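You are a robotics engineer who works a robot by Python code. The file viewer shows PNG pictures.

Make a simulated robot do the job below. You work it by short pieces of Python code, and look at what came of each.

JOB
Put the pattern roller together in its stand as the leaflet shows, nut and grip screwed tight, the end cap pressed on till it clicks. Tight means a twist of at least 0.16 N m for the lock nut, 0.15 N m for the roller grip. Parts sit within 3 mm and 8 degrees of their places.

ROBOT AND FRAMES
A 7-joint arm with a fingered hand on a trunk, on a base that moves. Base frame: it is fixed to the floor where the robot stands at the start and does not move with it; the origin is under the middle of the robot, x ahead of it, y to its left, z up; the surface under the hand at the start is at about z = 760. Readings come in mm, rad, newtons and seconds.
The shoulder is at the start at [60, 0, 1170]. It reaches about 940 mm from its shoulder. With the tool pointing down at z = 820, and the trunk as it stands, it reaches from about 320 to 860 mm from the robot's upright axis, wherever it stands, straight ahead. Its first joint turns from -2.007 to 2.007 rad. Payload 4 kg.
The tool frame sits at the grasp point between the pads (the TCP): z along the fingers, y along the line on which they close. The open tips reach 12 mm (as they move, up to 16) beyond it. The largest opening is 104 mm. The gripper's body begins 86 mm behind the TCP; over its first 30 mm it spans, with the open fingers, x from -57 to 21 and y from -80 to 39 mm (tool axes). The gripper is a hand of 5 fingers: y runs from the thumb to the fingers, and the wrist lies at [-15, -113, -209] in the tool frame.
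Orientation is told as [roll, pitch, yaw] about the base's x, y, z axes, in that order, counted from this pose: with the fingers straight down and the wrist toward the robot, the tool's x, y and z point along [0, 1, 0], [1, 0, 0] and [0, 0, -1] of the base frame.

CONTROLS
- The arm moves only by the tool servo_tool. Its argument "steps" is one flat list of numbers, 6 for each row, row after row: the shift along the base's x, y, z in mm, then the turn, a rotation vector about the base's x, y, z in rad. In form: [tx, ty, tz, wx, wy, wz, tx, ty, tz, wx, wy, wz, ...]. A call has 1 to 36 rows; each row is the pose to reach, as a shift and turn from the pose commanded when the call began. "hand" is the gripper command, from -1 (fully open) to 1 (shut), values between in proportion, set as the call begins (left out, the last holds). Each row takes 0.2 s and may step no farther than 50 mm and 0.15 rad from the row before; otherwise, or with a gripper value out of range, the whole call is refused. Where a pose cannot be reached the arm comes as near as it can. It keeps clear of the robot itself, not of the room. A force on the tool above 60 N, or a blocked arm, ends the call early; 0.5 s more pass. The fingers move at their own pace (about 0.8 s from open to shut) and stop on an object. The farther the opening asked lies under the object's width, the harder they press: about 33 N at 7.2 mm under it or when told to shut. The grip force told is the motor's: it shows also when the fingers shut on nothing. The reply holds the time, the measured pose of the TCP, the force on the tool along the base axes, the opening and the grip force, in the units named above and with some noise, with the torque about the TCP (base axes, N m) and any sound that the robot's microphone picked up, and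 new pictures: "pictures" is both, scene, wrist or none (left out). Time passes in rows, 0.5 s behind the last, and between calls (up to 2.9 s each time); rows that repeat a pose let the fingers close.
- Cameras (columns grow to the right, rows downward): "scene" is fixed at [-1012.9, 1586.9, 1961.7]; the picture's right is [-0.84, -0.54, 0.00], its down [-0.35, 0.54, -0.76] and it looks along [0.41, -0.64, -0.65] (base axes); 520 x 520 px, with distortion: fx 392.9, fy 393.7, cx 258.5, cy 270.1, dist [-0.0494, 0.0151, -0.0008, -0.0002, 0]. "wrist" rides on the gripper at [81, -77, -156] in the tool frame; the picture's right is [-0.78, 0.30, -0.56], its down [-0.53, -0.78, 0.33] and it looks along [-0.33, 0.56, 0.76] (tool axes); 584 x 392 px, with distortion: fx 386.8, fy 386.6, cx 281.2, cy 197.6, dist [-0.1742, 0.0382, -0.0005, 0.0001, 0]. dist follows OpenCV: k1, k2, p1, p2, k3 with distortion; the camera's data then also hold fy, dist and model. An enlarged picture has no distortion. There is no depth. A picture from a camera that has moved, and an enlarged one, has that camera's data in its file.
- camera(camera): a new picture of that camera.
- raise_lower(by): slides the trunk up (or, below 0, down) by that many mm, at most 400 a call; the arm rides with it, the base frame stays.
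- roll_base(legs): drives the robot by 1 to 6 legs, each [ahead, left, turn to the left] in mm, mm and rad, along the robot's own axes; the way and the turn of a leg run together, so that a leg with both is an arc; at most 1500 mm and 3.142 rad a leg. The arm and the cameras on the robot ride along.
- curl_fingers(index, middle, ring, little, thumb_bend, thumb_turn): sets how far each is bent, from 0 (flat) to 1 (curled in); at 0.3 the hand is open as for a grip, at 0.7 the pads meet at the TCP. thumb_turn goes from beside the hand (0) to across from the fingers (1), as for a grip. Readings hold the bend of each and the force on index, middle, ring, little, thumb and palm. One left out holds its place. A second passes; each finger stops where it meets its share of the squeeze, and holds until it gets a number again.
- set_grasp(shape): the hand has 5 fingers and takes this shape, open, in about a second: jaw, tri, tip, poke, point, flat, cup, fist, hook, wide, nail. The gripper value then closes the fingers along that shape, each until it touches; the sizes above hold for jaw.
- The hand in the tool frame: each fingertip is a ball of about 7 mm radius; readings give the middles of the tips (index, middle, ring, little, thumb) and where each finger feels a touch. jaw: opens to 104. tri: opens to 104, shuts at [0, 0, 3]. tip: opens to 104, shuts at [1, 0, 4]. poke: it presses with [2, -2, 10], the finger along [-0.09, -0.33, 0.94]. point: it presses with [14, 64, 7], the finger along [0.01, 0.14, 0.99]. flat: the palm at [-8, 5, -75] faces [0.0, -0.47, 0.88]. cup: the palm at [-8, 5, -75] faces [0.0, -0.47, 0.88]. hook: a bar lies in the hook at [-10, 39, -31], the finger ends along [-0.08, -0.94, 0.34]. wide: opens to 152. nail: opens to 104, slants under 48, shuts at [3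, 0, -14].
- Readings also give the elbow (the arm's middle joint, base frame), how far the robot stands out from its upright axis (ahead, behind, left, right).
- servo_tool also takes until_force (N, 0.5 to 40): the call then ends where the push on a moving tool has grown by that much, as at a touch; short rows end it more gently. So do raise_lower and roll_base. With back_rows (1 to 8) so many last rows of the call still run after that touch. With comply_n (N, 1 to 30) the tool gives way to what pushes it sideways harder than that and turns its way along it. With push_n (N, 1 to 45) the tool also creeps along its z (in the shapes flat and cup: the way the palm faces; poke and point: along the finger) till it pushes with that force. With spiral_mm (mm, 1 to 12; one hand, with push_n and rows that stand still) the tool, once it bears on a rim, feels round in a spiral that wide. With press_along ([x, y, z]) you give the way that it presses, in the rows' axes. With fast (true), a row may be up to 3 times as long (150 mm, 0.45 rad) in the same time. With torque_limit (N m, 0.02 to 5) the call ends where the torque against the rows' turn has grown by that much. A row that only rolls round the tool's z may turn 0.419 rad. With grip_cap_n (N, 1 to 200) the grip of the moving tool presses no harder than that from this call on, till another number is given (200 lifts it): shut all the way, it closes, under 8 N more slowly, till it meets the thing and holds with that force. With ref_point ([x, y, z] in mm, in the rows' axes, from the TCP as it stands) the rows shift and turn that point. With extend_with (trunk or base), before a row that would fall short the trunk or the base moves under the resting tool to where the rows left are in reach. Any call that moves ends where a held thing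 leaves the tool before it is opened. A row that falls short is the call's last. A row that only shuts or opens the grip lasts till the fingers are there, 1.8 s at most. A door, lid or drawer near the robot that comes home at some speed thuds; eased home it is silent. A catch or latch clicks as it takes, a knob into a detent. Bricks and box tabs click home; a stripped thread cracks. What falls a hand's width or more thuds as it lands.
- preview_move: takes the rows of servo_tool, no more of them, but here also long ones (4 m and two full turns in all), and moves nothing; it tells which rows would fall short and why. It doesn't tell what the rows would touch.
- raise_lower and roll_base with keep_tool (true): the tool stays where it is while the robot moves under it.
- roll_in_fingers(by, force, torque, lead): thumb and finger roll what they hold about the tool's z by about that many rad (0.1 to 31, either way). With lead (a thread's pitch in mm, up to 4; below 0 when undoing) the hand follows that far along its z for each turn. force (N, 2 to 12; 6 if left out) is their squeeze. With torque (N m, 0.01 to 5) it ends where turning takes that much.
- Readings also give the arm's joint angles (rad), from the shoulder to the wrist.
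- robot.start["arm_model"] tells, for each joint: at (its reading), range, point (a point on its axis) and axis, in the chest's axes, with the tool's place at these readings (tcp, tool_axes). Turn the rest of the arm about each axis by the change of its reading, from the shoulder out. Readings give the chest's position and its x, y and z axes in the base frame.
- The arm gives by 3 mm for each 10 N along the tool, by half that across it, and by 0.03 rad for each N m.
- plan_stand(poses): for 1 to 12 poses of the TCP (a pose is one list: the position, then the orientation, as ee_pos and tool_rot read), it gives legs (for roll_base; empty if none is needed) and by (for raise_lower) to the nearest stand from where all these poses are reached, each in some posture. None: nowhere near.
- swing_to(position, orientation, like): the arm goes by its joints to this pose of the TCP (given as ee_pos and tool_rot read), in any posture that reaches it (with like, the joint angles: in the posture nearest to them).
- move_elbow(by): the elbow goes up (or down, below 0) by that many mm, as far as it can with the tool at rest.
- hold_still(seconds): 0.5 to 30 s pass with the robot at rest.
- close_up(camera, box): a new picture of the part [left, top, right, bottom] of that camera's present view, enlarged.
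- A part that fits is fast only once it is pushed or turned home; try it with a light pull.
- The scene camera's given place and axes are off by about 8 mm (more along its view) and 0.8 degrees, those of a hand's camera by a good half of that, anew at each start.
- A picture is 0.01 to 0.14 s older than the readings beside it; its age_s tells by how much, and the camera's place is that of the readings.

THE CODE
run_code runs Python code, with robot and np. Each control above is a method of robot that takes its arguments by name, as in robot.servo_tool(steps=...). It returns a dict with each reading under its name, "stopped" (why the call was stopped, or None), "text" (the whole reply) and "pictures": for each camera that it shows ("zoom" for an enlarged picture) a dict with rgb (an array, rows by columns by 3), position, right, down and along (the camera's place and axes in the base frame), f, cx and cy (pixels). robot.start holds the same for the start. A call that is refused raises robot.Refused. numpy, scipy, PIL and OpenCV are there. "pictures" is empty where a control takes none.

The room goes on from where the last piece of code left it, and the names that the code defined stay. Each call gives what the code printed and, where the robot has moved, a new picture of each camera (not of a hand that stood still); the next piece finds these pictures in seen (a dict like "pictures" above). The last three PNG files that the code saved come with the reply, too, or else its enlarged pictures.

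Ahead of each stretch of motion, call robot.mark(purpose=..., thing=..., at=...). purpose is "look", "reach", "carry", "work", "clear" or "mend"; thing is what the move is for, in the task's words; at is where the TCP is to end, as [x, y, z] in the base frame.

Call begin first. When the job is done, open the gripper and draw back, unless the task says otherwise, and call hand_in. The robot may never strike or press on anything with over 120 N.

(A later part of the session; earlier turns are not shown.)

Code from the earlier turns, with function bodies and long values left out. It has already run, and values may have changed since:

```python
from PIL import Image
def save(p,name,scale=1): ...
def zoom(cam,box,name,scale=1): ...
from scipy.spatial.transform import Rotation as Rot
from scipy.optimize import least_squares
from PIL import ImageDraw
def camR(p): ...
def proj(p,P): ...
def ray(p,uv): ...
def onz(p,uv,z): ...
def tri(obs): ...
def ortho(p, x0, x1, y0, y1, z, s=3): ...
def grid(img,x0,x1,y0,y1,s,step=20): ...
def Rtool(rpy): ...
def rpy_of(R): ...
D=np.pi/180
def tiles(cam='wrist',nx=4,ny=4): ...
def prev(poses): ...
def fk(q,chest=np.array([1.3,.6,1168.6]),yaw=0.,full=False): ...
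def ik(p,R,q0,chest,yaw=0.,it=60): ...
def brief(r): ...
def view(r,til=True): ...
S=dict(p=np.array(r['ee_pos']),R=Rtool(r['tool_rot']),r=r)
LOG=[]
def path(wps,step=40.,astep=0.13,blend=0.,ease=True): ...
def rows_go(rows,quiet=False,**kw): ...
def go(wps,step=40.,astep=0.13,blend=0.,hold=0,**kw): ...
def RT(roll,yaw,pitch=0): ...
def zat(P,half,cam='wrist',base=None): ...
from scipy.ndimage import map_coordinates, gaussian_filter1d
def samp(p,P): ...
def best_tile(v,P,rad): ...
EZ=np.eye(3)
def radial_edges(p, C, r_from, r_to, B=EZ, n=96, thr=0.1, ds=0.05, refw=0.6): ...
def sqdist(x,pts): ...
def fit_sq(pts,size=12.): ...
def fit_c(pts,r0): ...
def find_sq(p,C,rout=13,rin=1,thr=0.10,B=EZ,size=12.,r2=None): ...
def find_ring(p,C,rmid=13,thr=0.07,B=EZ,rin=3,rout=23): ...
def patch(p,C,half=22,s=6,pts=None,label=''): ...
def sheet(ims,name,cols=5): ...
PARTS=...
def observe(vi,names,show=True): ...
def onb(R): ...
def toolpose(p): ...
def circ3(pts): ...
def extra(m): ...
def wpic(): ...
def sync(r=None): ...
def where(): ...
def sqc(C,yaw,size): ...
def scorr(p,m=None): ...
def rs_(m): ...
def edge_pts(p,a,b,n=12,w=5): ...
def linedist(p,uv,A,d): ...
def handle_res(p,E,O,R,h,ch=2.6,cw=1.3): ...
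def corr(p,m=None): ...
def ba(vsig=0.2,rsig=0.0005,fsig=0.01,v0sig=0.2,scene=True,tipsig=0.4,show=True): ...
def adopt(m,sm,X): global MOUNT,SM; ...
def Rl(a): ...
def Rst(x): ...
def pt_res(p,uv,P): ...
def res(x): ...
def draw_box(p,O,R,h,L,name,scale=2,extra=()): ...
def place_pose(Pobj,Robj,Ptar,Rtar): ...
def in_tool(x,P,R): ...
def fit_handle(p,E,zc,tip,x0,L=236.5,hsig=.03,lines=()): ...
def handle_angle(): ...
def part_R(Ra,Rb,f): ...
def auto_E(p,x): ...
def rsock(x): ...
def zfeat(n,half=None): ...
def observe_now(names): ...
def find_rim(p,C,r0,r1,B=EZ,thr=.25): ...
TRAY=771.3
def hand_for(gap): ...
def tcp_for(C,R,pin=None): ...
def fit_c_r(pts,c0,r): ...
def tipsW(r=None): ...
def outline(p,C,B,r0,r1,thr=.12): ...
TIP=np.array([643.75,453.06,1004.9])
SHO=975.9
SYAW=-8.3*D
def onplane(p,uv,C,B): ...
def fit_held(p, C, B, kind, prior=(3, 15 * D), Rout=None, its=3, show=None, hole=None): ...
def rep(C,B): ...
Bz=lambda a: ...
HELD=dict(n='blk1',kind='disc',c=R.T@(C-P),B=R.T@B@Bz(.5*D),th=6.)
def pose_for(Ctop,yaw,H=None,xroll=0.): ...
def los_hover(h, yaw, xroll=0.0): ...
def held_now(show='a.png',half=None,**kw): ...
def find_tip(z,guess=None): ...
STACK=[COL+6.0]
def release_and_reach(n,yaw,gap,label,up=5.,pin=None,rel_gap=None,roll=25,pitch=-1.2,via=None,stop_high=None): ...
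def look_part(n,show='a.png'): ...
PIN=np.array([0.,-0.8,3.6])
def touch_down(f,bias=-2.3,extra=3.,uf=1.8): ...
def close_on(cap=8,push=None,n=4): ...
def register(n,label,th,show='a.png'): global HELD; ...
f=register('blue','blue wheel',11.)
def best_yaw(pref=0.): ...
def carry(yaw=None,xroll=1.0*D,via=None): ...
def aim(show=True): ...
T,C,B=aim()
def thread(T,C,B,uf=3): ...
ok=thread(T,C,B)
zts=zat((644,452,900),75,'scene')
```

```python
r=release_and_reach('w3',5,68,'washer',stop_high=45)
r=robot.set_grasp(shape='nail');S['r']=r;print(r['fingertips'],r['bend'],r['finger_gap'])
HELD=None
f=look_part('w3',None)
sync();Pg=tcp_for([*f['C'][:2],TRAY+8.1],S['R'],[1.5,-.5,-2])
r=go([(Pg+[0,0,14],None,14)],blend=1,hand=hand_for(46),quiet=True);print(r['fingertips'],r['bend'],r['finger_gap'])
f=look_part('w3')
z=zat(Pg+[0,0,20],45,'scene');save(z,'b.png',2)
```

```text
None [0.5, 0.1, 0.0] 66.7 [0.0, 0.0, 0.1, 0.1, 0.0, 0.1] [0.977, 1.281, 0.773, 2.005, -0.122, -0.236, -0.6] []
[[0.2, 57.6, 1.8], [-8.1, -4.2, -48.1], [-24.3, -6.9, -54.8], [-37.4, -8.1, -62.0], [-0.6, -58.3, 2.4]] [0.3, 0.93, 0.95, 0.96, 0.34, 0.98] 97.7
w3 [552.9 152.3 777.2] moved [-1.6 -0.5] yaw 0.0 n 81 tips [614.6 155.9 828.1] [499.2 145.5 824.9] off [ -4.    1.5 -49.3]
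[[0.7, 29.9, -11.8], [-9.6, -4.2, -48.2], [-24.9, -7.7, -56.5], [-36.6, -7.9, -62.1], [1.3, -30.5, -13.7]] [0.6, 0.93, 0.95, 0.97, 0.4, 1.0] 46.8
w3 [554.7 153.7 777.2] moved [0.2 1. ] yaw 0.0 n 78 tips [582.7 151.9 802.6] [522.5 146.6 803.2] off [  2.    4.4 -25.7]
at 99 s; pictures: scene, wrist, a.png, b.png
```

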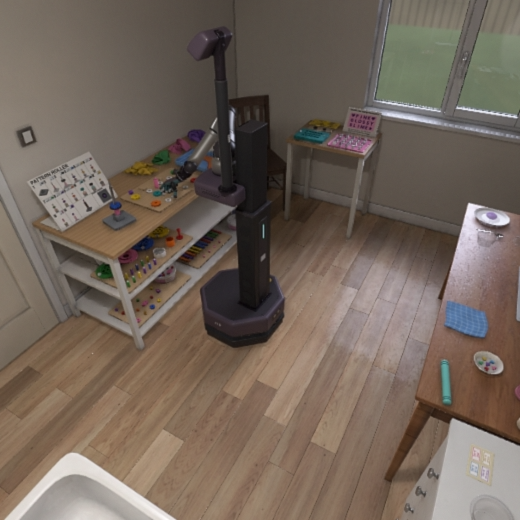

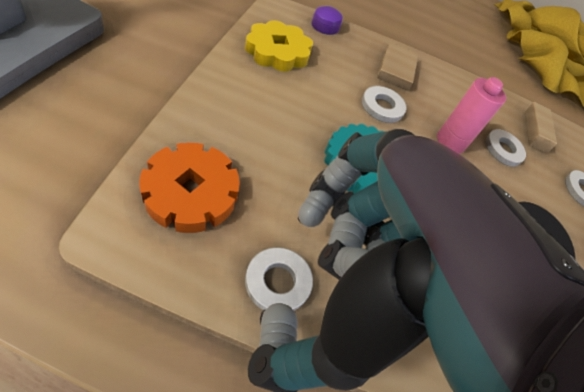

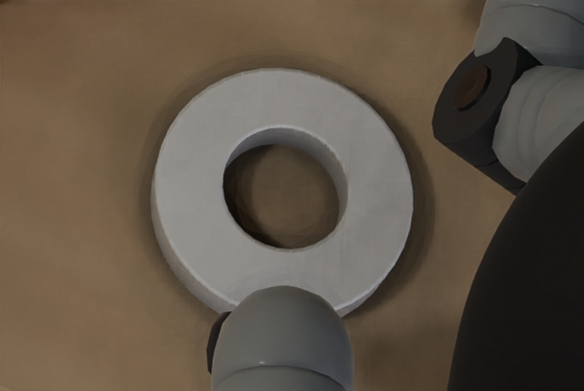

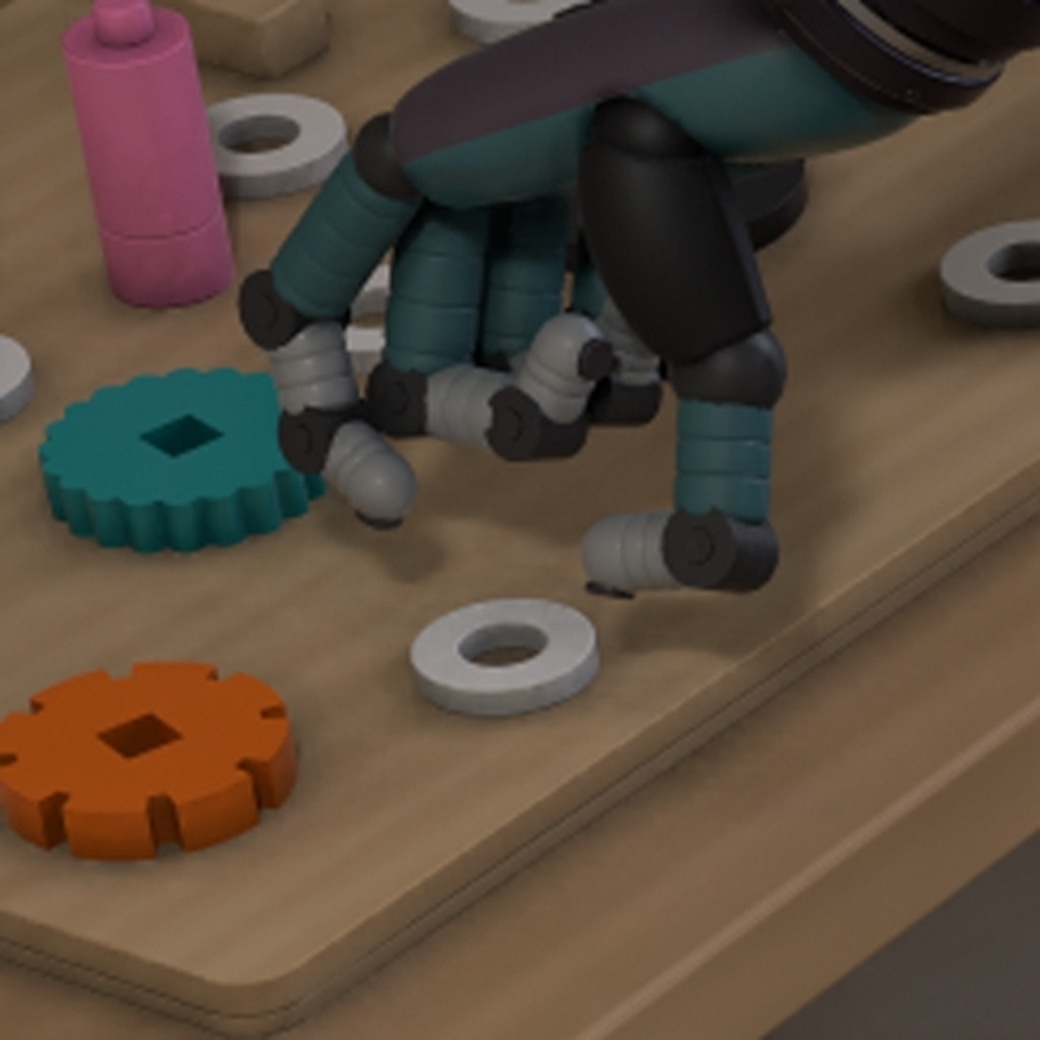

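```python
PINN=np.array([1.0,-0.3,-12.8])
sync();Rw=RT(30,5,-1.0);Pg=tcp_for([*f['C'][:2],TRAY+8.5],Rw,PINN)
robot.mark(purpose='reach',thing='washer',at=list(Pg))
r=go([(Pg+[0,0,6],Rw,10)],astep=.05,blend=1,quiet=True)
f=look_part('w3',None)
touch_down(f,bias=0,extra=3);print(S['r'].get('touch'))
r=close_on(5,push=3)
f=register('w3','washer',6.)
z=zat(Pg+[0,0,20],45,'scene');save(z,'b.png',2)
```

```text
w3 [556.4 153.3 777.2] moved [1.9 0.5] yaw 0.0 n 62 tips [586.7 156.6 788.7] [526.4 149.6 787.6] off [ -0.2   0.2 -11. ]
touch [0.6, 0.1, 0.7] [0.0, 0.0, 0.0, 0.1, 0.4, 0.0] [586.2 155.2 780.8] [525.2 148.8 779.7]
[None, None, None, None, [-1.6, -25.1, -6.5]]
gap 28.3 [6.4, 0.0, 0.0, 0.1, 5.6, 0.0] [0.8, 0.5, 2.8] [3.1, 20.6, -13.6] [1.7, -22.9, -16.0] [[2.0, 15.4, -10.4], None, None, None, [-1.2, -17.7, -9.3]]
not found 21
at 104 s; pictures: scene, wrist, a.png, b.png
```

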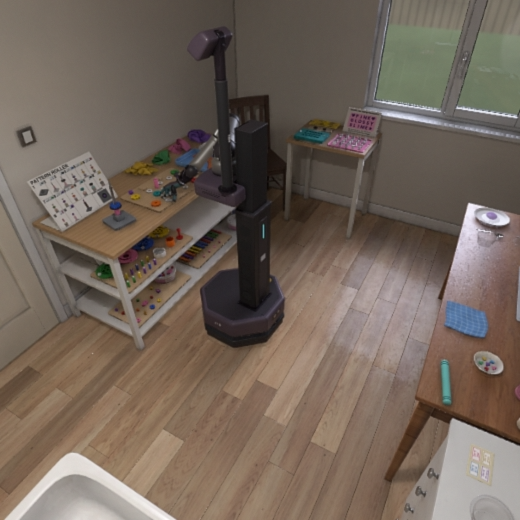

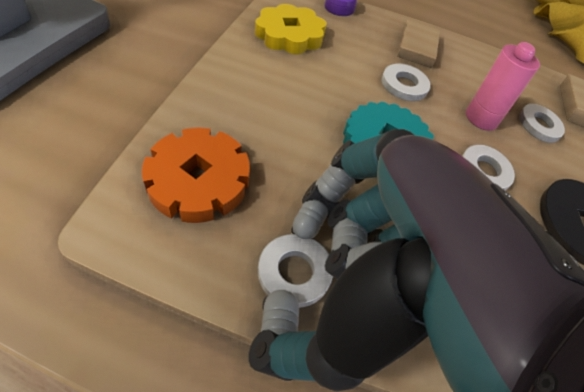

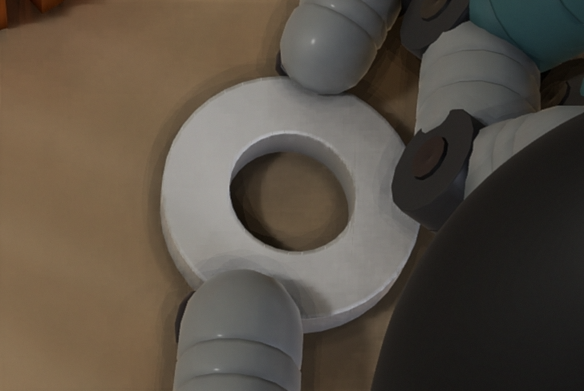

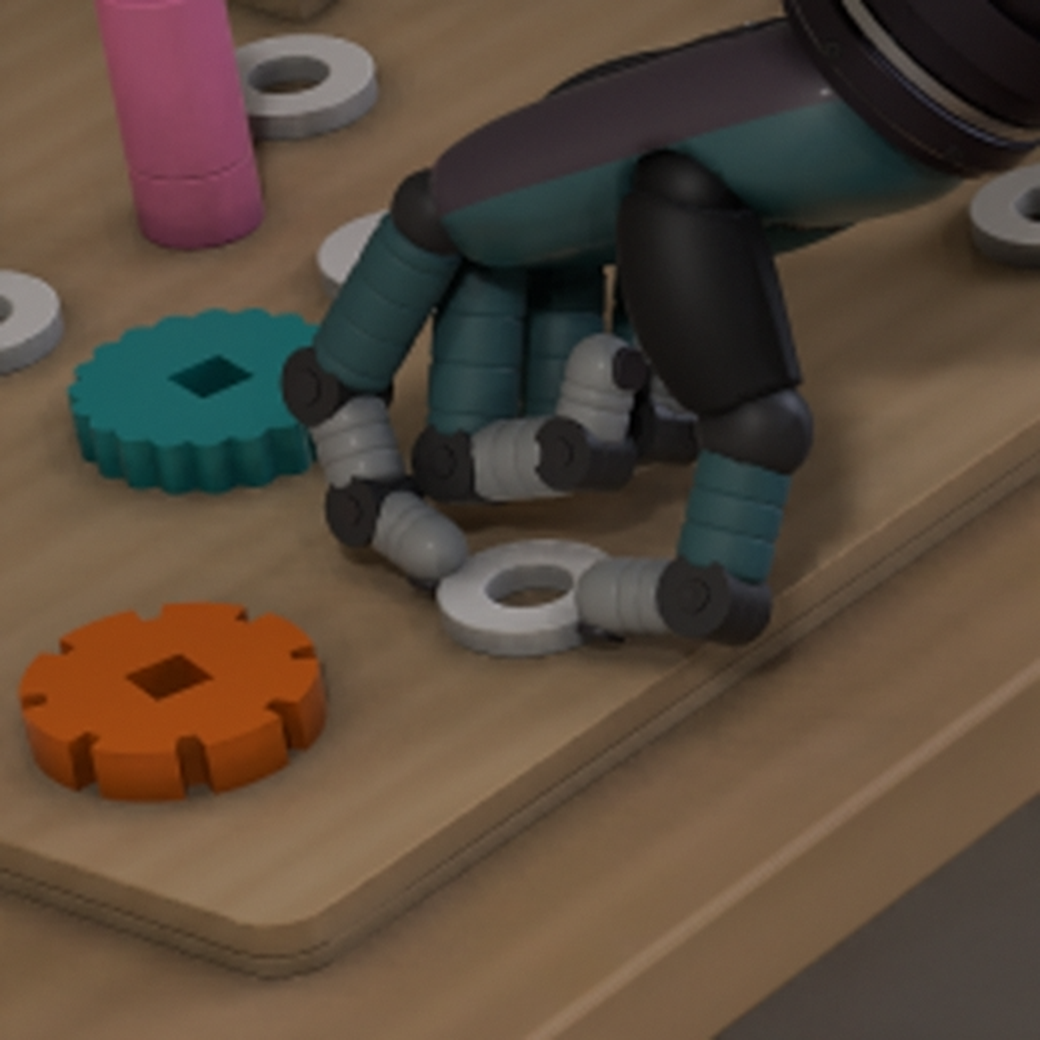

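```python
from scipy.signal import find_peaks
def radial_edges2(p,C,r_from,r_to,B=EZ,n=96,thr=.12,ds=.05):
    a=np.arange(n)*2*np.pi/n; rr=np.arange(0,abs(r_to-r_from),ds)*np.sign(r_to-r_from)+r_from
    dirs=np.cos(a)[:,None]*B[:,0]+np.sin(a)[:,None]*B[:,1]
    I=np.log(samp(p,np.array(C)+dirs[:,None,:]*rr[None,:,None])+10);g=np.linalg.norm(gaussian_filter1d(I,3.5,axis=1,order=1),axis=2)/ds/np.sqrt(3)
    out=[]
    for i in range(n):
        k,_=find_peaks(g[i],height=thr)
        if len(k):
            k0=k[0];near=[j for j in k if j-k0<.7/ds];j=max(near,key=lambda j:g[i][j]);out.append([rr[j]*np.cos(a[i]),rr[j]*np.sin(a[i])])
    return np.array(out).reshape(-1,2)
def ransac_c(pts,r,tol=.25,maxd=6):
    g=np.arange(-maxd,maxd+.01,.15);G=np.stack(np.meshgrid(g,g,indexing='ij'),-1).reshape(-1,2)
    sc=sum(np.exp(-((np.linalg.norm(P_[None]-G[:,None],axis=2)-r_)/tol)**2/2).sum(1) for P_,r_ in zip(pts,r));return G[sc.argmax()]
def find_ring(p,C,B=EZ,**kw):
    C=np.array(C,float)
    for it in range(2):
        pi=radial_edges2(p,C,13.3,3,B);po=radial_edges2(p,C,13.3,24,B);c=ransac_c([pi,po],[8.75,17.85]);C0=C;C=C+B[:,:2]@c
    ei=np.linalg.norm(pi-c,axis=1)-8.75;eo=np.linalg.norm(po-c,axis=1)-17.85
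    return dict(C=C,n=int((abs(ei)<.3).sum()+(abs(eo)<.3).sum()),pts=C0+np.r_[pi,po]@B[:,:2].T,p=p)
def fit_washer(p,C,B,prior=(1,6*D),show=None):
    C0=np.array(C,float);B0=B.copy();C=find_ring(p,C,B)['C']
    for it in range(2):
        uin=proj(p,C+radial_edges2(p,C,11,6,B)@B[:,:2].T);uout=proj(p,C+radial_edges2(p,C,15.5,21,B,n=144)@B[:,:2].T)
        def res(x,det=False):
            Bx=B@Rot.from_rotvec([x[3],x[4],0]).as_matrix();Cx=C+x[:3]
            e=np.r_[np.linalg.norm(onplane(p,uin,Cx,Bx),axis=1)-8.75,np.linalg.norm(onplane(p,uout,Cx,Bx),axis=1)-17.85]
            return e if det else np.r_[e/.15,(Cx-C0)/prior[0],Rot.from_matrix(B0.T@Bx).as_rotvec()/prior[1]]
        s=least_squares(res,np.zeros(5),loss='cauchy',f_scale=1.5,x_scale=[1,1,1,.03,.03]);e=res(s.x,True);C=C+s.x[:3];B=B@Rot.from_rotvec([s.x[3],s.x[4],0]).as_matrix()
    if show:
        im=Image.fromarray(p['rgb']);d=ImageDraw.Draw(im)
        for u,e_ in zip(np.r_[uin,uout],e): d.ellipse([u[0]-1,u[1]-1,u[0]+1,u[1]+1],fill=(0,255,0) if abs(e_)<.25 else (255,0,0))
        im.save(show)
    return C,B,(int((abs(e)<.25).sum()),len(e))
_fh=fit_held
def fit_held(p,C,B,kind,prior=(3,15*D),show=None,**kw):
    return fit_washer(p,C,B,prior,show) if kind=='washer' else _fh(p,C,B,kind,prior,show=show,**kw)
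f=register('w3','washer',6.,None)
z,C,B=held_now('a.png',prior=(1,6*D))
robot.mark(purpose='carry',thing='washer',at=list(S['p']+[0,0,16]))
r=rows_go([[0,0,z_,0,0,0] for z_ in (4,10,16)],quiet=True);print(r['finger_gap'],r['finger forces'],r['fingertips'][0],r['fingertips'][4],r.get('touch'))
z,C,B=held_now('b.png',prior=(1.5,8*D))
z=zat(Pg+[0,0,20],45,'scene');save(z,'c.png',1.5)
```

```text
w3 [554.6 152.4 777.2] moved [ 0.1 -0.3] yaw 0.0 n 118 tips [575.6 155.8 779.8] [532.5 149.5 780.6] off [ 0.5 -0.2 -3. ]
in tool [  0.6  -0.7 -12.3]
held {'C': [554.63, 152.51, 777.11], 'tilt_xy_yaw': [-0.15, 0.73, -0.0]} (175, 222) expected {'C': [554.61, 152.43, 777.19], 'tilt_xy_yaw': [0.0, 0.0, 0.0]}
28.9 [3.9, 0.0, 0.1, 0.0, 3.5, 0.0] [1.7, 20.9, -13.7] [1.7, -22.9, -16.0] [[2.5, 16.3, -8.2], None, None, None, [-1.6, -17.9, -8.9]]
held {'C': [553.73, 154.18, 791.68], 'tilt_xy_yaw': [0.78, 3.64, 0.13]} (166, 222) expected {'C': [553.43, 153.98, 792.45], 'tilt_xy_yaw': [-0.07, 0.02, 0.11]}
at 105 s; pictures: scene, wrist, a.png, b.png, c.png
```

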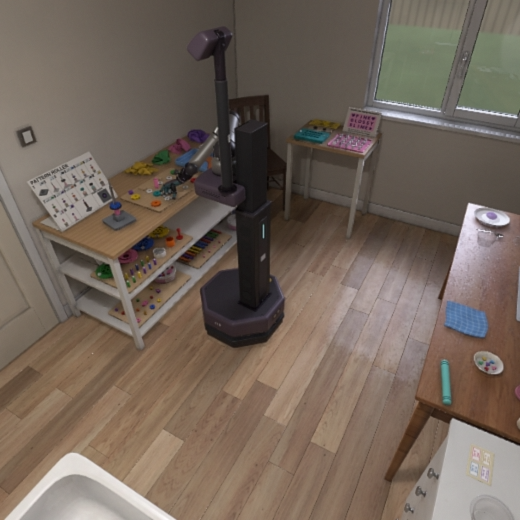

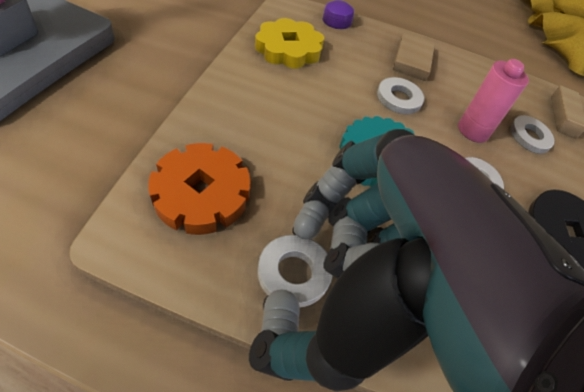

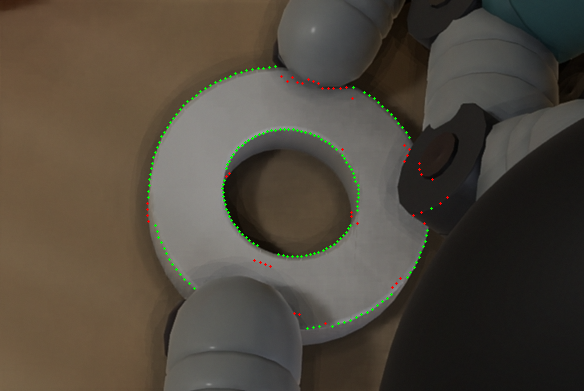

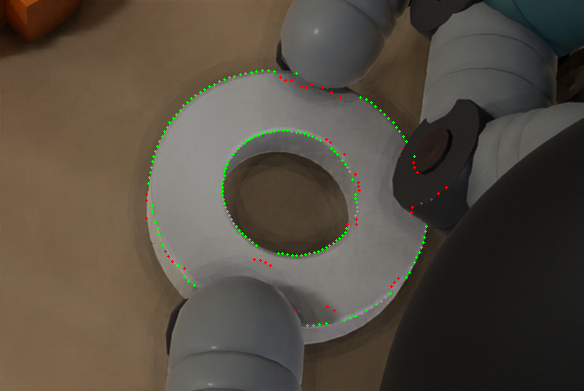

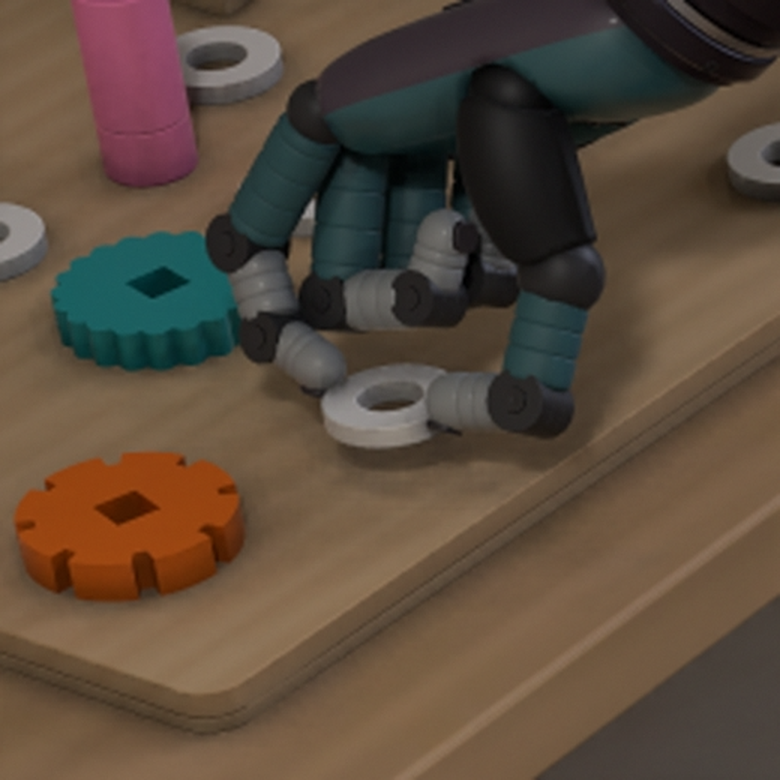

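```python
def update_held(z,C,B):
    P,R=toolpose(z);HELD['c']=R.T@(C-P);HELD['B']=R.T@B
update_held(z=wpic(),C=C,B=B)
r=carry(yaw=-8*D,xroll=1.5*D);T,C,B=aim()
```

```text
None gap 28.8 [3.2, 0.0, 0.1, 0.0, 3.0, 0.1] [-0.035, 0.782, 0.625, 1.77, 0.873, -0.354, -0.456] [30.4 -4.5 -3. ] [[2.5, 16.6, -7.9], None, None, None, [-1.8, -17.7, -8.6]]
held {'C': [641.12, 451.31, 1018.28], 'tilt_xy_yaw': [3.33, 0.3, -8.05]} (149, 222) expected {'C': [641.07, 451.55, 1018.53], 'tilt_xy_yaw': [1.73, -0.12, -8.07]}
tip [ 643.95  452.51 1004.9 ] 0.13 d [  2.83   1.2  -13.38]
at 109 s; pictures: scene, wrist, a.png
```

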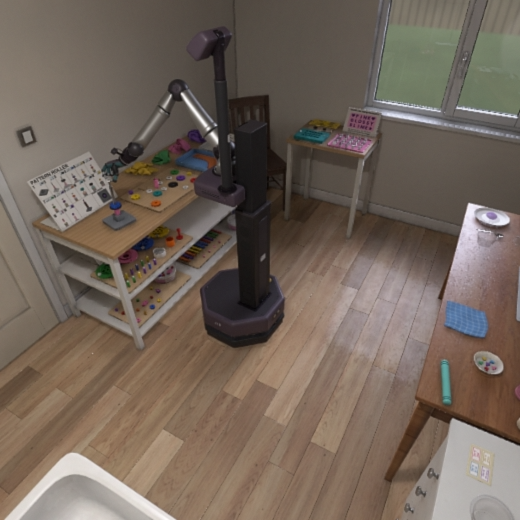

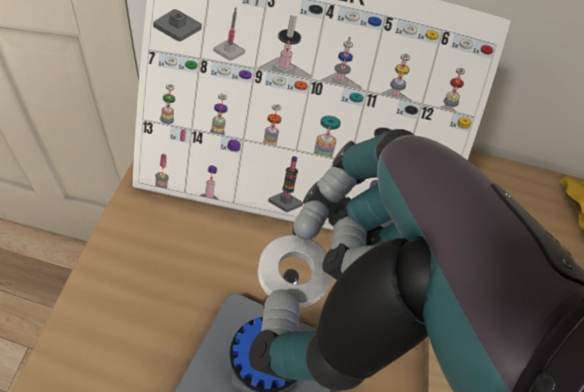

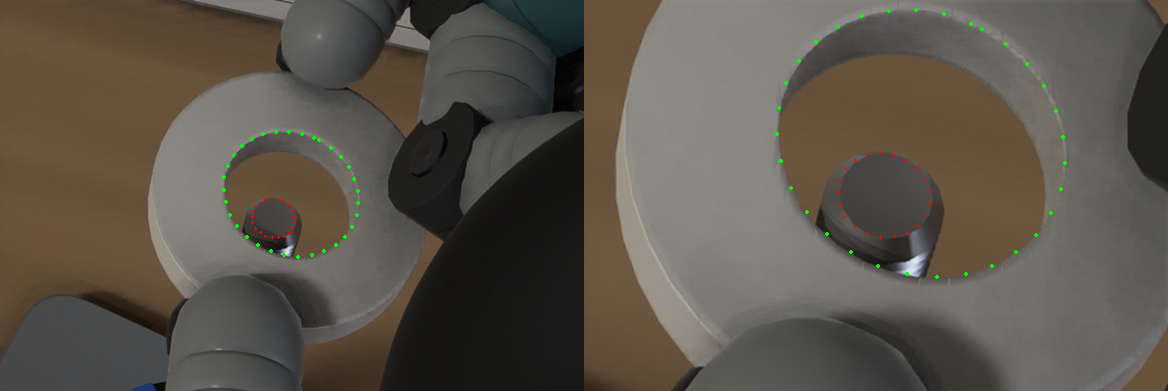

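```python
def thread(T,C,B,uf=3,slow=False):
    th=HELD['th'];dxy=(T-C)[:2];seat=STACK[-1]+th
    dyaw=0. if HELD['kind']=='washer' else (HELD['yaw']-Rot.from_matrix(B).as_euler('xyz')[2]+np.pi/4)%(np.pi/2)-np.pi/4
    if abs(dyaw)<.7*D: dyaw=0.
    zA=SHO+th-10      # underside 10 mm onto the square
    last=slow or zA-seat<22
    if last: zA=seat+1.0
    robot.mark(purpose='work',thing=HELD['n'],at=list(S['p']+[*dxy,seat-C[2]]))
    dz=C[2]-zA;n=int(np.ceil((dz-4.5)/4.8))
    rows=[[*(dxy*.7),-2,0,0,dyaw*.7],[*dxy,-4.5,0,0,dyaw]]+[[*dxy,-4.5-(dz-4.5)*k/n,0,0,dyaw] for k in range(1,n+1)]
    z0=toolpose(wpic())[0][2];r=rows_go(rows,until_force=uf,quiet=True);ztop=C[2]+toolpose(wpic())[0][2]-z0
    print('A',r['stopped'] and r['stopped'][:18],r['force'],'top',round(ztop,1),'seat',seat,r['finger_gap'],r['finger forces'])
    if r['stopped'] and ztop>seat+3: return False
    if not last:
        dz=ztop-(seat+1.5);sync();r=go([(S['p']+[-.4,-.2,-dz+8],None,16),(S['p']+[-.4,-.2,-dz],None,7)],blend=1,quiet=True)
        ztop=C[2]+toolpose(wpic())[0][2]-z0;print('B',r['stopped'],r['force'],'top',round(ztop,1),r['finger_gap'],r['finger forces'])
        if r['stopped']: return False
    STACK.append(seat);return True
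ok=thread(T,C,B,slow=True);print(ok)
zts=zat((644,452,STACK[-1]+25),50,'scene');save(zts,'c.png',1.5)
```

```text
A stopped in row 31: [1.2, 1.3, 2.3] top 877.8 seat 875.9 29.1 [3.8, 0.0, 0.0, 0.0, 3.3, 0.1]
True
at 116 s; pictures: scene, wrist, c.png
```

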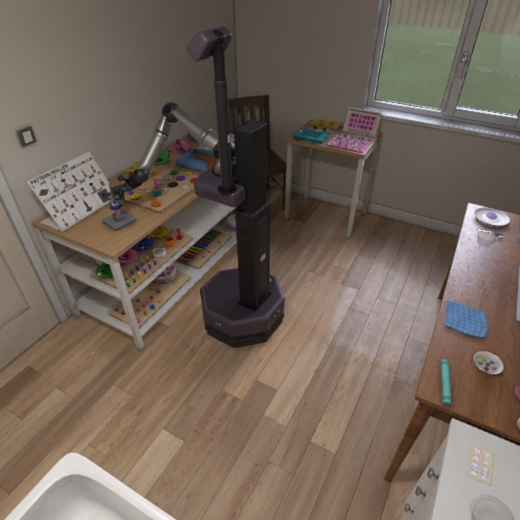

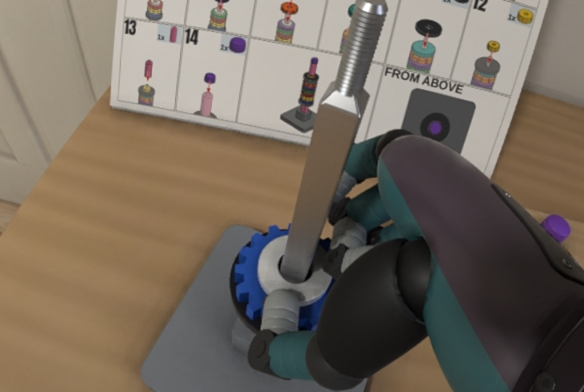

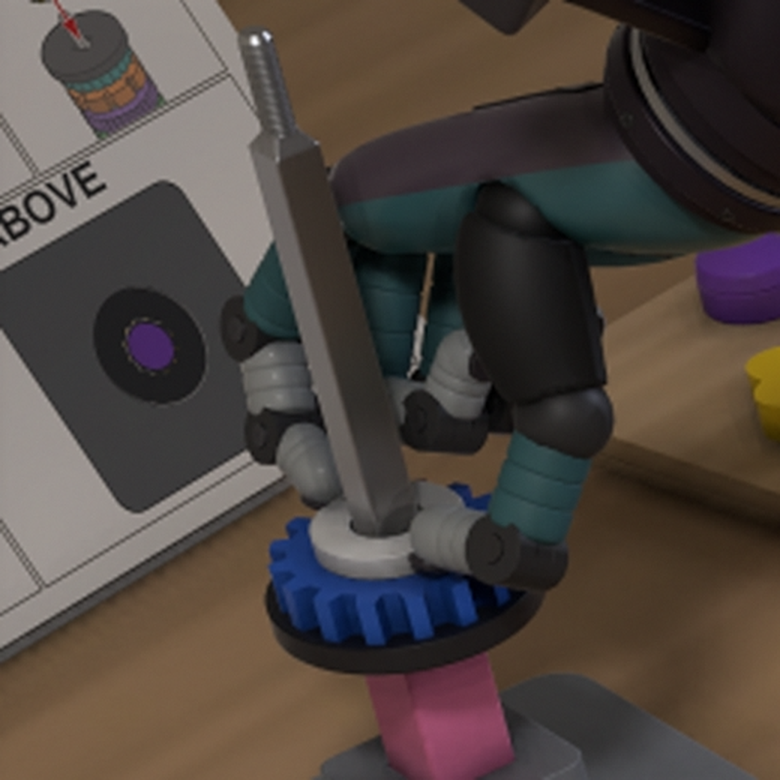

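```python
def sounds(r): return [l for l in r['text'].split('\n') if l.split(':')[0] not in ('time','ee_pos','tool_rot','force','mean force','moment','finger_gap','grip_force','shape','bend','finger forces','fingertips','touch','joint angles','elbow','trunk travel left (down, up)','robot x, y, heading','stands out','chest position','chest axes',"joints allow a turn about the tool's z of")]
def next_part(n,label,yaw,gap,shape,roll=None,pitch=-1.1,via=None,hov=42,zfly=None):
    global HELD
    sync();roll=roll or (30 if shape=='nail' else 25);R=RT(roll,yaw,pitch);pin=PINN if shape=='nail' else PIN
    Pg=tcp_for([*PARTS[n][:2],TRAY+8.3],R,pin)
    side=S['R'][:,0].copy();side[2]=0;side/=np.linalg.norm(side)
    p1=S['p']-side*42+[0,0,12];was=S['r']['shape']
    rel=45 if was=='nail' else 74 if HELD['kind']=='disc' else 68
    Hv=Pg+[0,0,hov+(14 if shape=='nail' else 0)]
    zt=zfly or max(858,min(p1[2],900))
    wps=[(S['p']+[0,0,4],None,5),(p1,None,22)]+(via or [])+[(np.r_[Hv[:2]+0.15*(p1-Hv)[:2],zt],R,45),(Hv,R,28)]
    rows=np.r_[np.zeros((2,6)),path(wps,blend=1.2)]
    pv=robot.preview_move(steps=[float(x) for x in rows.ravel()])['text']
    if 'every row' not in pv: print(pv);return None
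    # let go and draw back, then fly on
    k=2+int(np.nonzero(np.linalg.norm(rows[2:,:3],axis=1)>38)[0][0])+1
    robot.mark(purpose='clear',thing=HELD['n'],at=list(S['p']+rows[k-1,:3]))
    r=rows_go(rows[:k],hand=hand_for(rel),quiet=True);HELD=None
    if r['stopped'] or sounds(r) or max(r['finger forces'])>1: brief(r);print(sounds(r));return None
    robot.mark(purpose='reach',thing=label,at=list(Pg))
    r=go(wps[2:],blend=1.2,quiet=True)
    if r['stopped'] or sounds(r): brief(r);print(sounds(r));return None
    if was!=shape: S['r']=robot.set_grasp(shape=shape)
    f=look_part(n,None)
    if f is not None and np.linalg.norm(f['C']-PARTS[n])<12: Pg=tcp_for([*f['C'][:2],TRAY+8.3],R,pin)
    else: print('not seen from the hover; using the map')
    sync();r=go([(Pg+[0,0,27],R,13 if shape=='nail' else 16),(Pg+[0,0,6],R,11)],blend=1,hand=hand_for(gap),quiet=True)
    print(r['stopped'],r['force'],r['finger_gap'],r['finger forces'],r['joint angles'],sounds(r))
    return look_part(n)
def grab(f,n,label,th):
    if f is None or np.linalg.norm((f['C']-sum(tipsW())/2)[:2])>4.5: print('NOT GRABBING');return None
    w=n[0]=='w';touch_down(f,bias=-.3);close_on(5.5 if w else 8,push=3 if w else None);return register(n,label,th)
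f=next_part('yellow','yellow wheel',9.8,66,'tip')
f=grab(f,'yellow','yellow wheel',11.)
zts=zat((644,452,STACK[-1]+10),50,'scene');save(zts,'c.png')
```

```text
yellow [744.3 230.7 782.1] moved [-0.6 -0.2] yaw 32.1 n 96 tips [803.4 239.  822.8] [688.2 219.1 821.4] off [ -1.5   1.6 -40. ]
None [0.3, -0.8, 0.2] 67.1 [0.0, 0.0, 0.0, 0.0, 0.1, 0.0] [0.464, 1.445, 0.707, 1.276, 0.021, 0.091, -0.539] []
yellow [744.8 231.1 782.1] moved [-0.1  0.2] yaw 32.1 n 96 tips [785.4 238.2 787.3] [706.7 224.  786.4] off [-1.3 -0.  -4.7]
touch [0.4, 0.2, 0.6] [0.1, 0.0, 0.0, 0.1, 0.5, 0.1] [785.5 238.1 783. ] [706.8 223.9 782.4]
gap 49.3 [7.1, 0.1, 0.1, 0.1, 7.9, 0.0] [0.0, -0.5, 0.3] [-0.2, 31.8, 4.2] [0.7, -34.4, 2.5] [[-0.2, 25.7, 3.5], None, None, None, [-0.6, -29.2, 4.4]]
yellow [746.1 230.8 782.1] moved [ 1.2 -0. ] yaw 31.5 n 96 tips [777.1 237.  782.6] [711.9 225.8 783.5] off [ 1.6 -0.6 -1. ]
in tool [-0.9  0.1  3.9]
at 128 s; pictures: scene, wrist, a.png, c.png
```

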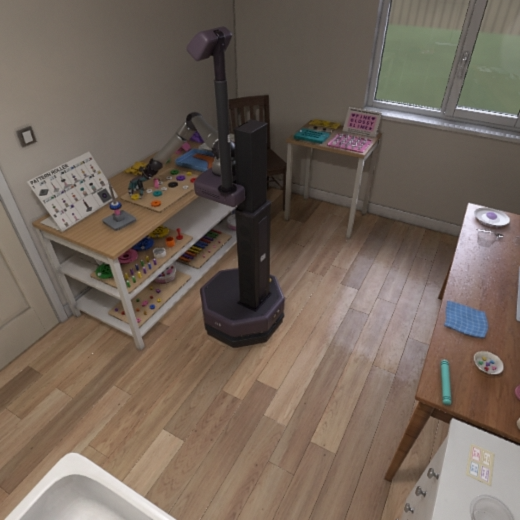

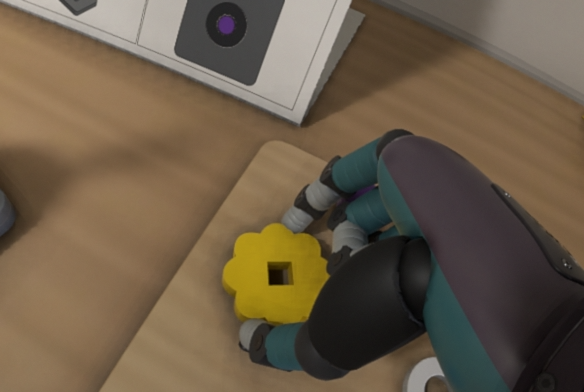

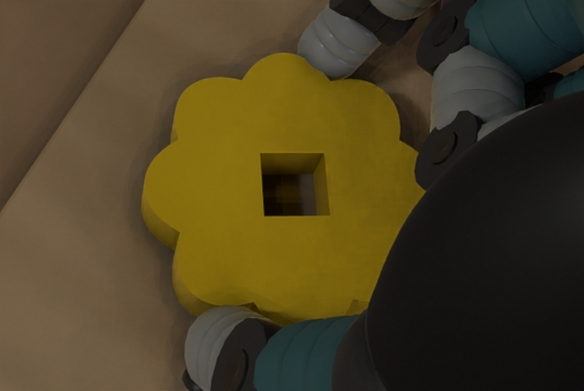

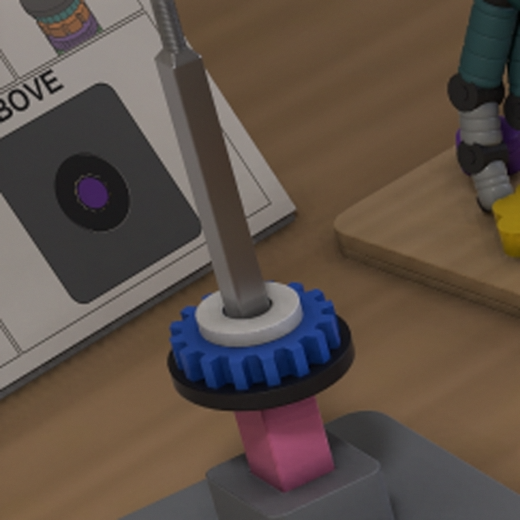

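```python
print(f['size'],[ (l['time'],l['stopped'] and l['stopped'][:20],l['force'],l.get('touch')) for l in LOG[-2:]])
zts=zat((745,231,795),45,'scene');save(zts,'c.png',2)
```

```text
12.811967963313622 [(125.8, 'stopped in row 6: th', [0.4, 0.2, 0.6], [None, None, None, None, [-4.8, -44.1, 10.3]]), (128.1, None, [0.0, -0.5, 0.3], [[-0.2, 25.7, 3.5], None, None, None, [-0.6, -29.2, 4.4]])]
at 128 s; pictures: c.png
```

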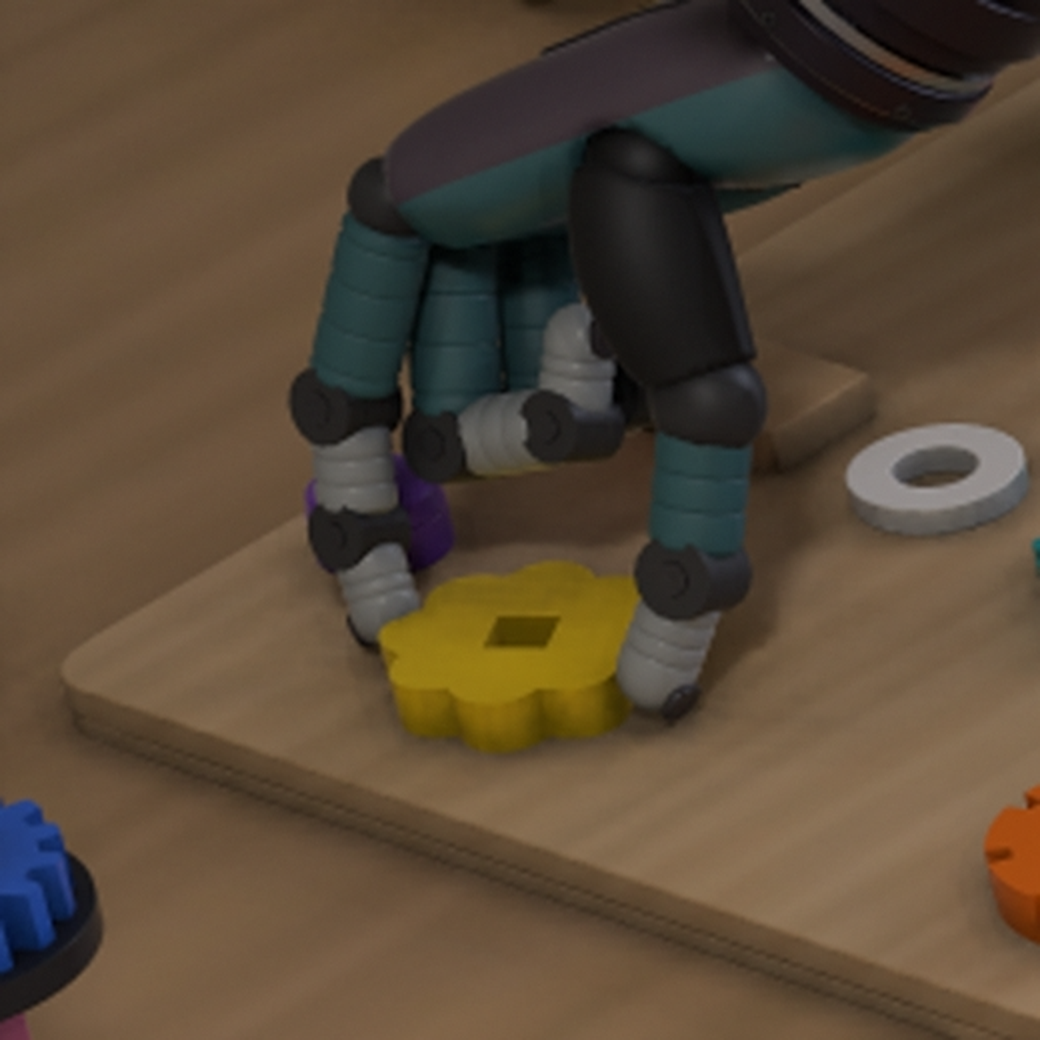

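```python
def register(n,label,th,show='a.png'):
    global HELD
    f=look_part(n,show)
    if f is None: return None
    P,R=toolpose(f['z']);w=n[0]=='w';p=f['p'];C=f['C'];kind='washer' if w else 'disc' if n[:3]=='blk' else 'wheel'
    if kind=='wheel':
        k=np.clip(12.72/f['size'],.985,1.015);C=p['position']+(C-p['position'])*k;print('size',round(f['size'],2),'dz',round(C[2]-f['C'][2],1))
    if w: C,B_,nn=fit_washer(p,C,EZ,prior=(2,.3*D));print('dz',round(C[2]-f['C'][2],1),nn)
    HELD=dict(n=label,key=n,kind=kind,c=R.T@(C-P),B=R.T@Bz(f.get('yaw',0.)),th=th,Rout=None)
    if kind=='wheel':
        from scipy.spatial import cKDTree
        pts=radial_edges(p,C,18,33,Bz(f['yaw']),n=1440,thr=.10);rr=np.linalg.norm(pts,axis=1);pts=pts[(rr>22)&(rr<29.5)];T=cKDTree(pts)
        HELD['Rout']=lambda b:T.query(b)[0]
    print('in tool',np.round(HELD['c'],1));return f
f=register('yellow','yellow wheel',11.,None)
r=carry()
if r: T,C,B=aim()
```

```text
yellow [746.1 230.8 782.1] moved [ 1.2 -0.1] yaw 31.5 n 96 tips [777.1 237.  782.6] [711.9 225.8 783.5] off [ 1.6 -0.6 -1. ]
size 12.81 dz 1.3
in tool [-0.3 -0.4  2.7]
None gap 49.3 [7.7, 0.0, 0.1, 0.0, 7.7, 0.0] [-0.656, 0.654, 0.023, 1.677, 1.857, -0.483, -0.71] [ 26.   -0.4 -29.9] [[-0.5, 25.6, 3.9], None, None, None, [0.3, -29.2, 2.8]]
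held {'C': [639.3, 457.69, 1021.38], 'tilt_xy_yaw': [1.58, 0.07, -8.61]} (80, 101) expected {'C': [638.84, 457.7, 1021.78], 'tilt_xy_yaw': [1.04, 0.09, -8.16]}
tip [ 643.5   454.46 1004.9 ] 0.06 d [  4.2   -3.23 -16.48]
at 132 s; pictures: scene, wrist, a.png
```

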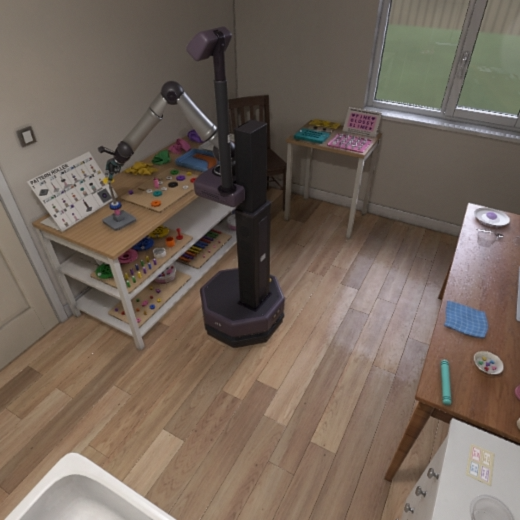

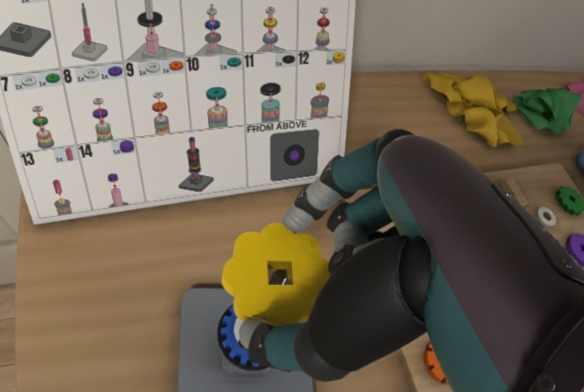

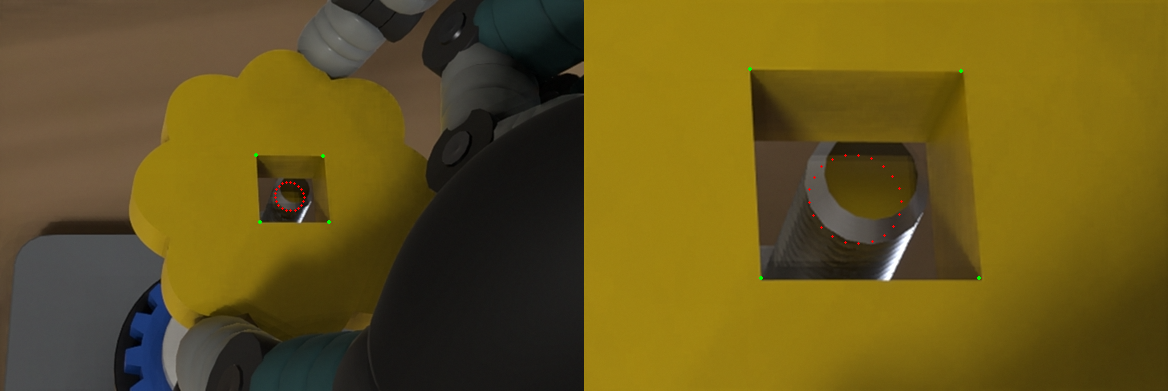

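```python
def find_tip(z,C=None,B=None,guess=None):
    p=corr(z);g=np.array(TIP if guess is None else guess,float)
    a=np.arange(60)*2*np.pi/60;dirs=np.c_[np.cos(a),np.sin(a),np.zeros(60)]
    gx=np.arange(-4.5,4.51,.15);G=np.stack(np.meshgrid(gx,gx,indexing='ij'),-1).reshape(-1,2);Cc=g+np.c_[G,np.zeros(len(G))]
    def vis(Pw):
        if C is None: return np.ones(Pw.shape[:-1],bool)
        o=p['position'];ok=np.ones(Pw.shape[:-1],bool)
        for dz in (0,-HELD['th']):
            Cx=C+B[:,2]*dz;d=Pw-o;t=((Cx-o)@B[:,2])/(d@B[:,2]);q=(o+d*t[...,None]-Cx)@B[:,:2]
            ok&=(np.linalg.norm(q,axis=-1)<8.1) if HELD['kind']=='washer' else (np.abs(q).max(-1)<5.85)
        return ok
    sc=0
    for r_,dz,w in ((2.93,0,1.),(3.9,-1.5,.6)):
        Pw=lambda rr:Cc[:,None,:]+rr*dirs[None]+[0,0,dz]
        L=lambda rr:np.log(samp(p,Pw(rr))+15)
        e=np.minimum(np.linalg.norm(L(r_+.2)-L(r_-.2),axis=-1),.25);v=vis(Pw(r_))
        sc=sc+w*(e*v).sum(1)/np.maximum(v.sum(1),30)
    k=sc.argmax();return Cc[k],float(sc[k])
def aim(show=True):
    kw=dict(Rout=HELD['Rout']) if HELD['kind']=='wheel' else {}
    z,C,B=held_now(show=None,half=34 if HELD['kind']!='washer' else 24,prior=(1,4*D),**kw)
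    zt=zat(TIP,12,base=wpic());T,sc=find_tip(zt,C,B);print('tip',np.round(T,2),round(sc,2),'d',np.round(T-C,2))
    ims=[]
    for zz in (z,zt):
        im=Image.fromarray(zz['rgb']);d=ImageDraw.Draw(im);p=corr(zz);a=np.arange(0,6.3,.3)
        for u in proj(p,T+2.93*np.c_[np.cos(a),np.sin(a),0*a]): d.ellipse([u[0]-1,u[1]-1,u[0]+1,u[1]+1],fill=(255,0,0) if HELD['key']!='red' else (0,255,255))
        a2=np.arange(0,6.3,.2)
        Q=C+(8.75*np.c_[np.cos(a2),np.sin(a2)] if HELD['kind']=='washer' else np.array([[1,1],[1,-1],[-1,-1],[-1,1]])*6.35)@B[:,:2].T
        for u in proj(p,Q): d.ellipse([u[0]-1.5,u[1]-1.5,u[0]+1.5,u[1]+1.5],fill=(0,255,0) if HELD['key']!='green' else (255,255,0))
        ims.append(im.crop((100,0,484,391)))
    sheet(ims,'a.png',2)
    HELD['score']=sc
    return T,C,B
T,C,B=aim()
```

```text
held {'C': [639.29, 457.7, 1021.42], 'tilt_xy_yaw': [1.56, 0.17, -8.6]} (79, 100) expected {'C': [638.84, 457.7, 1021.78], 'tilt_xy_yaw': [1.04, 0.09, -8.16]}
tip [ 644.8   453.21 1004.9 ] 0.4 d [  5.51  -4.49 -16.52]
at 132 s; pictures: a.png
```

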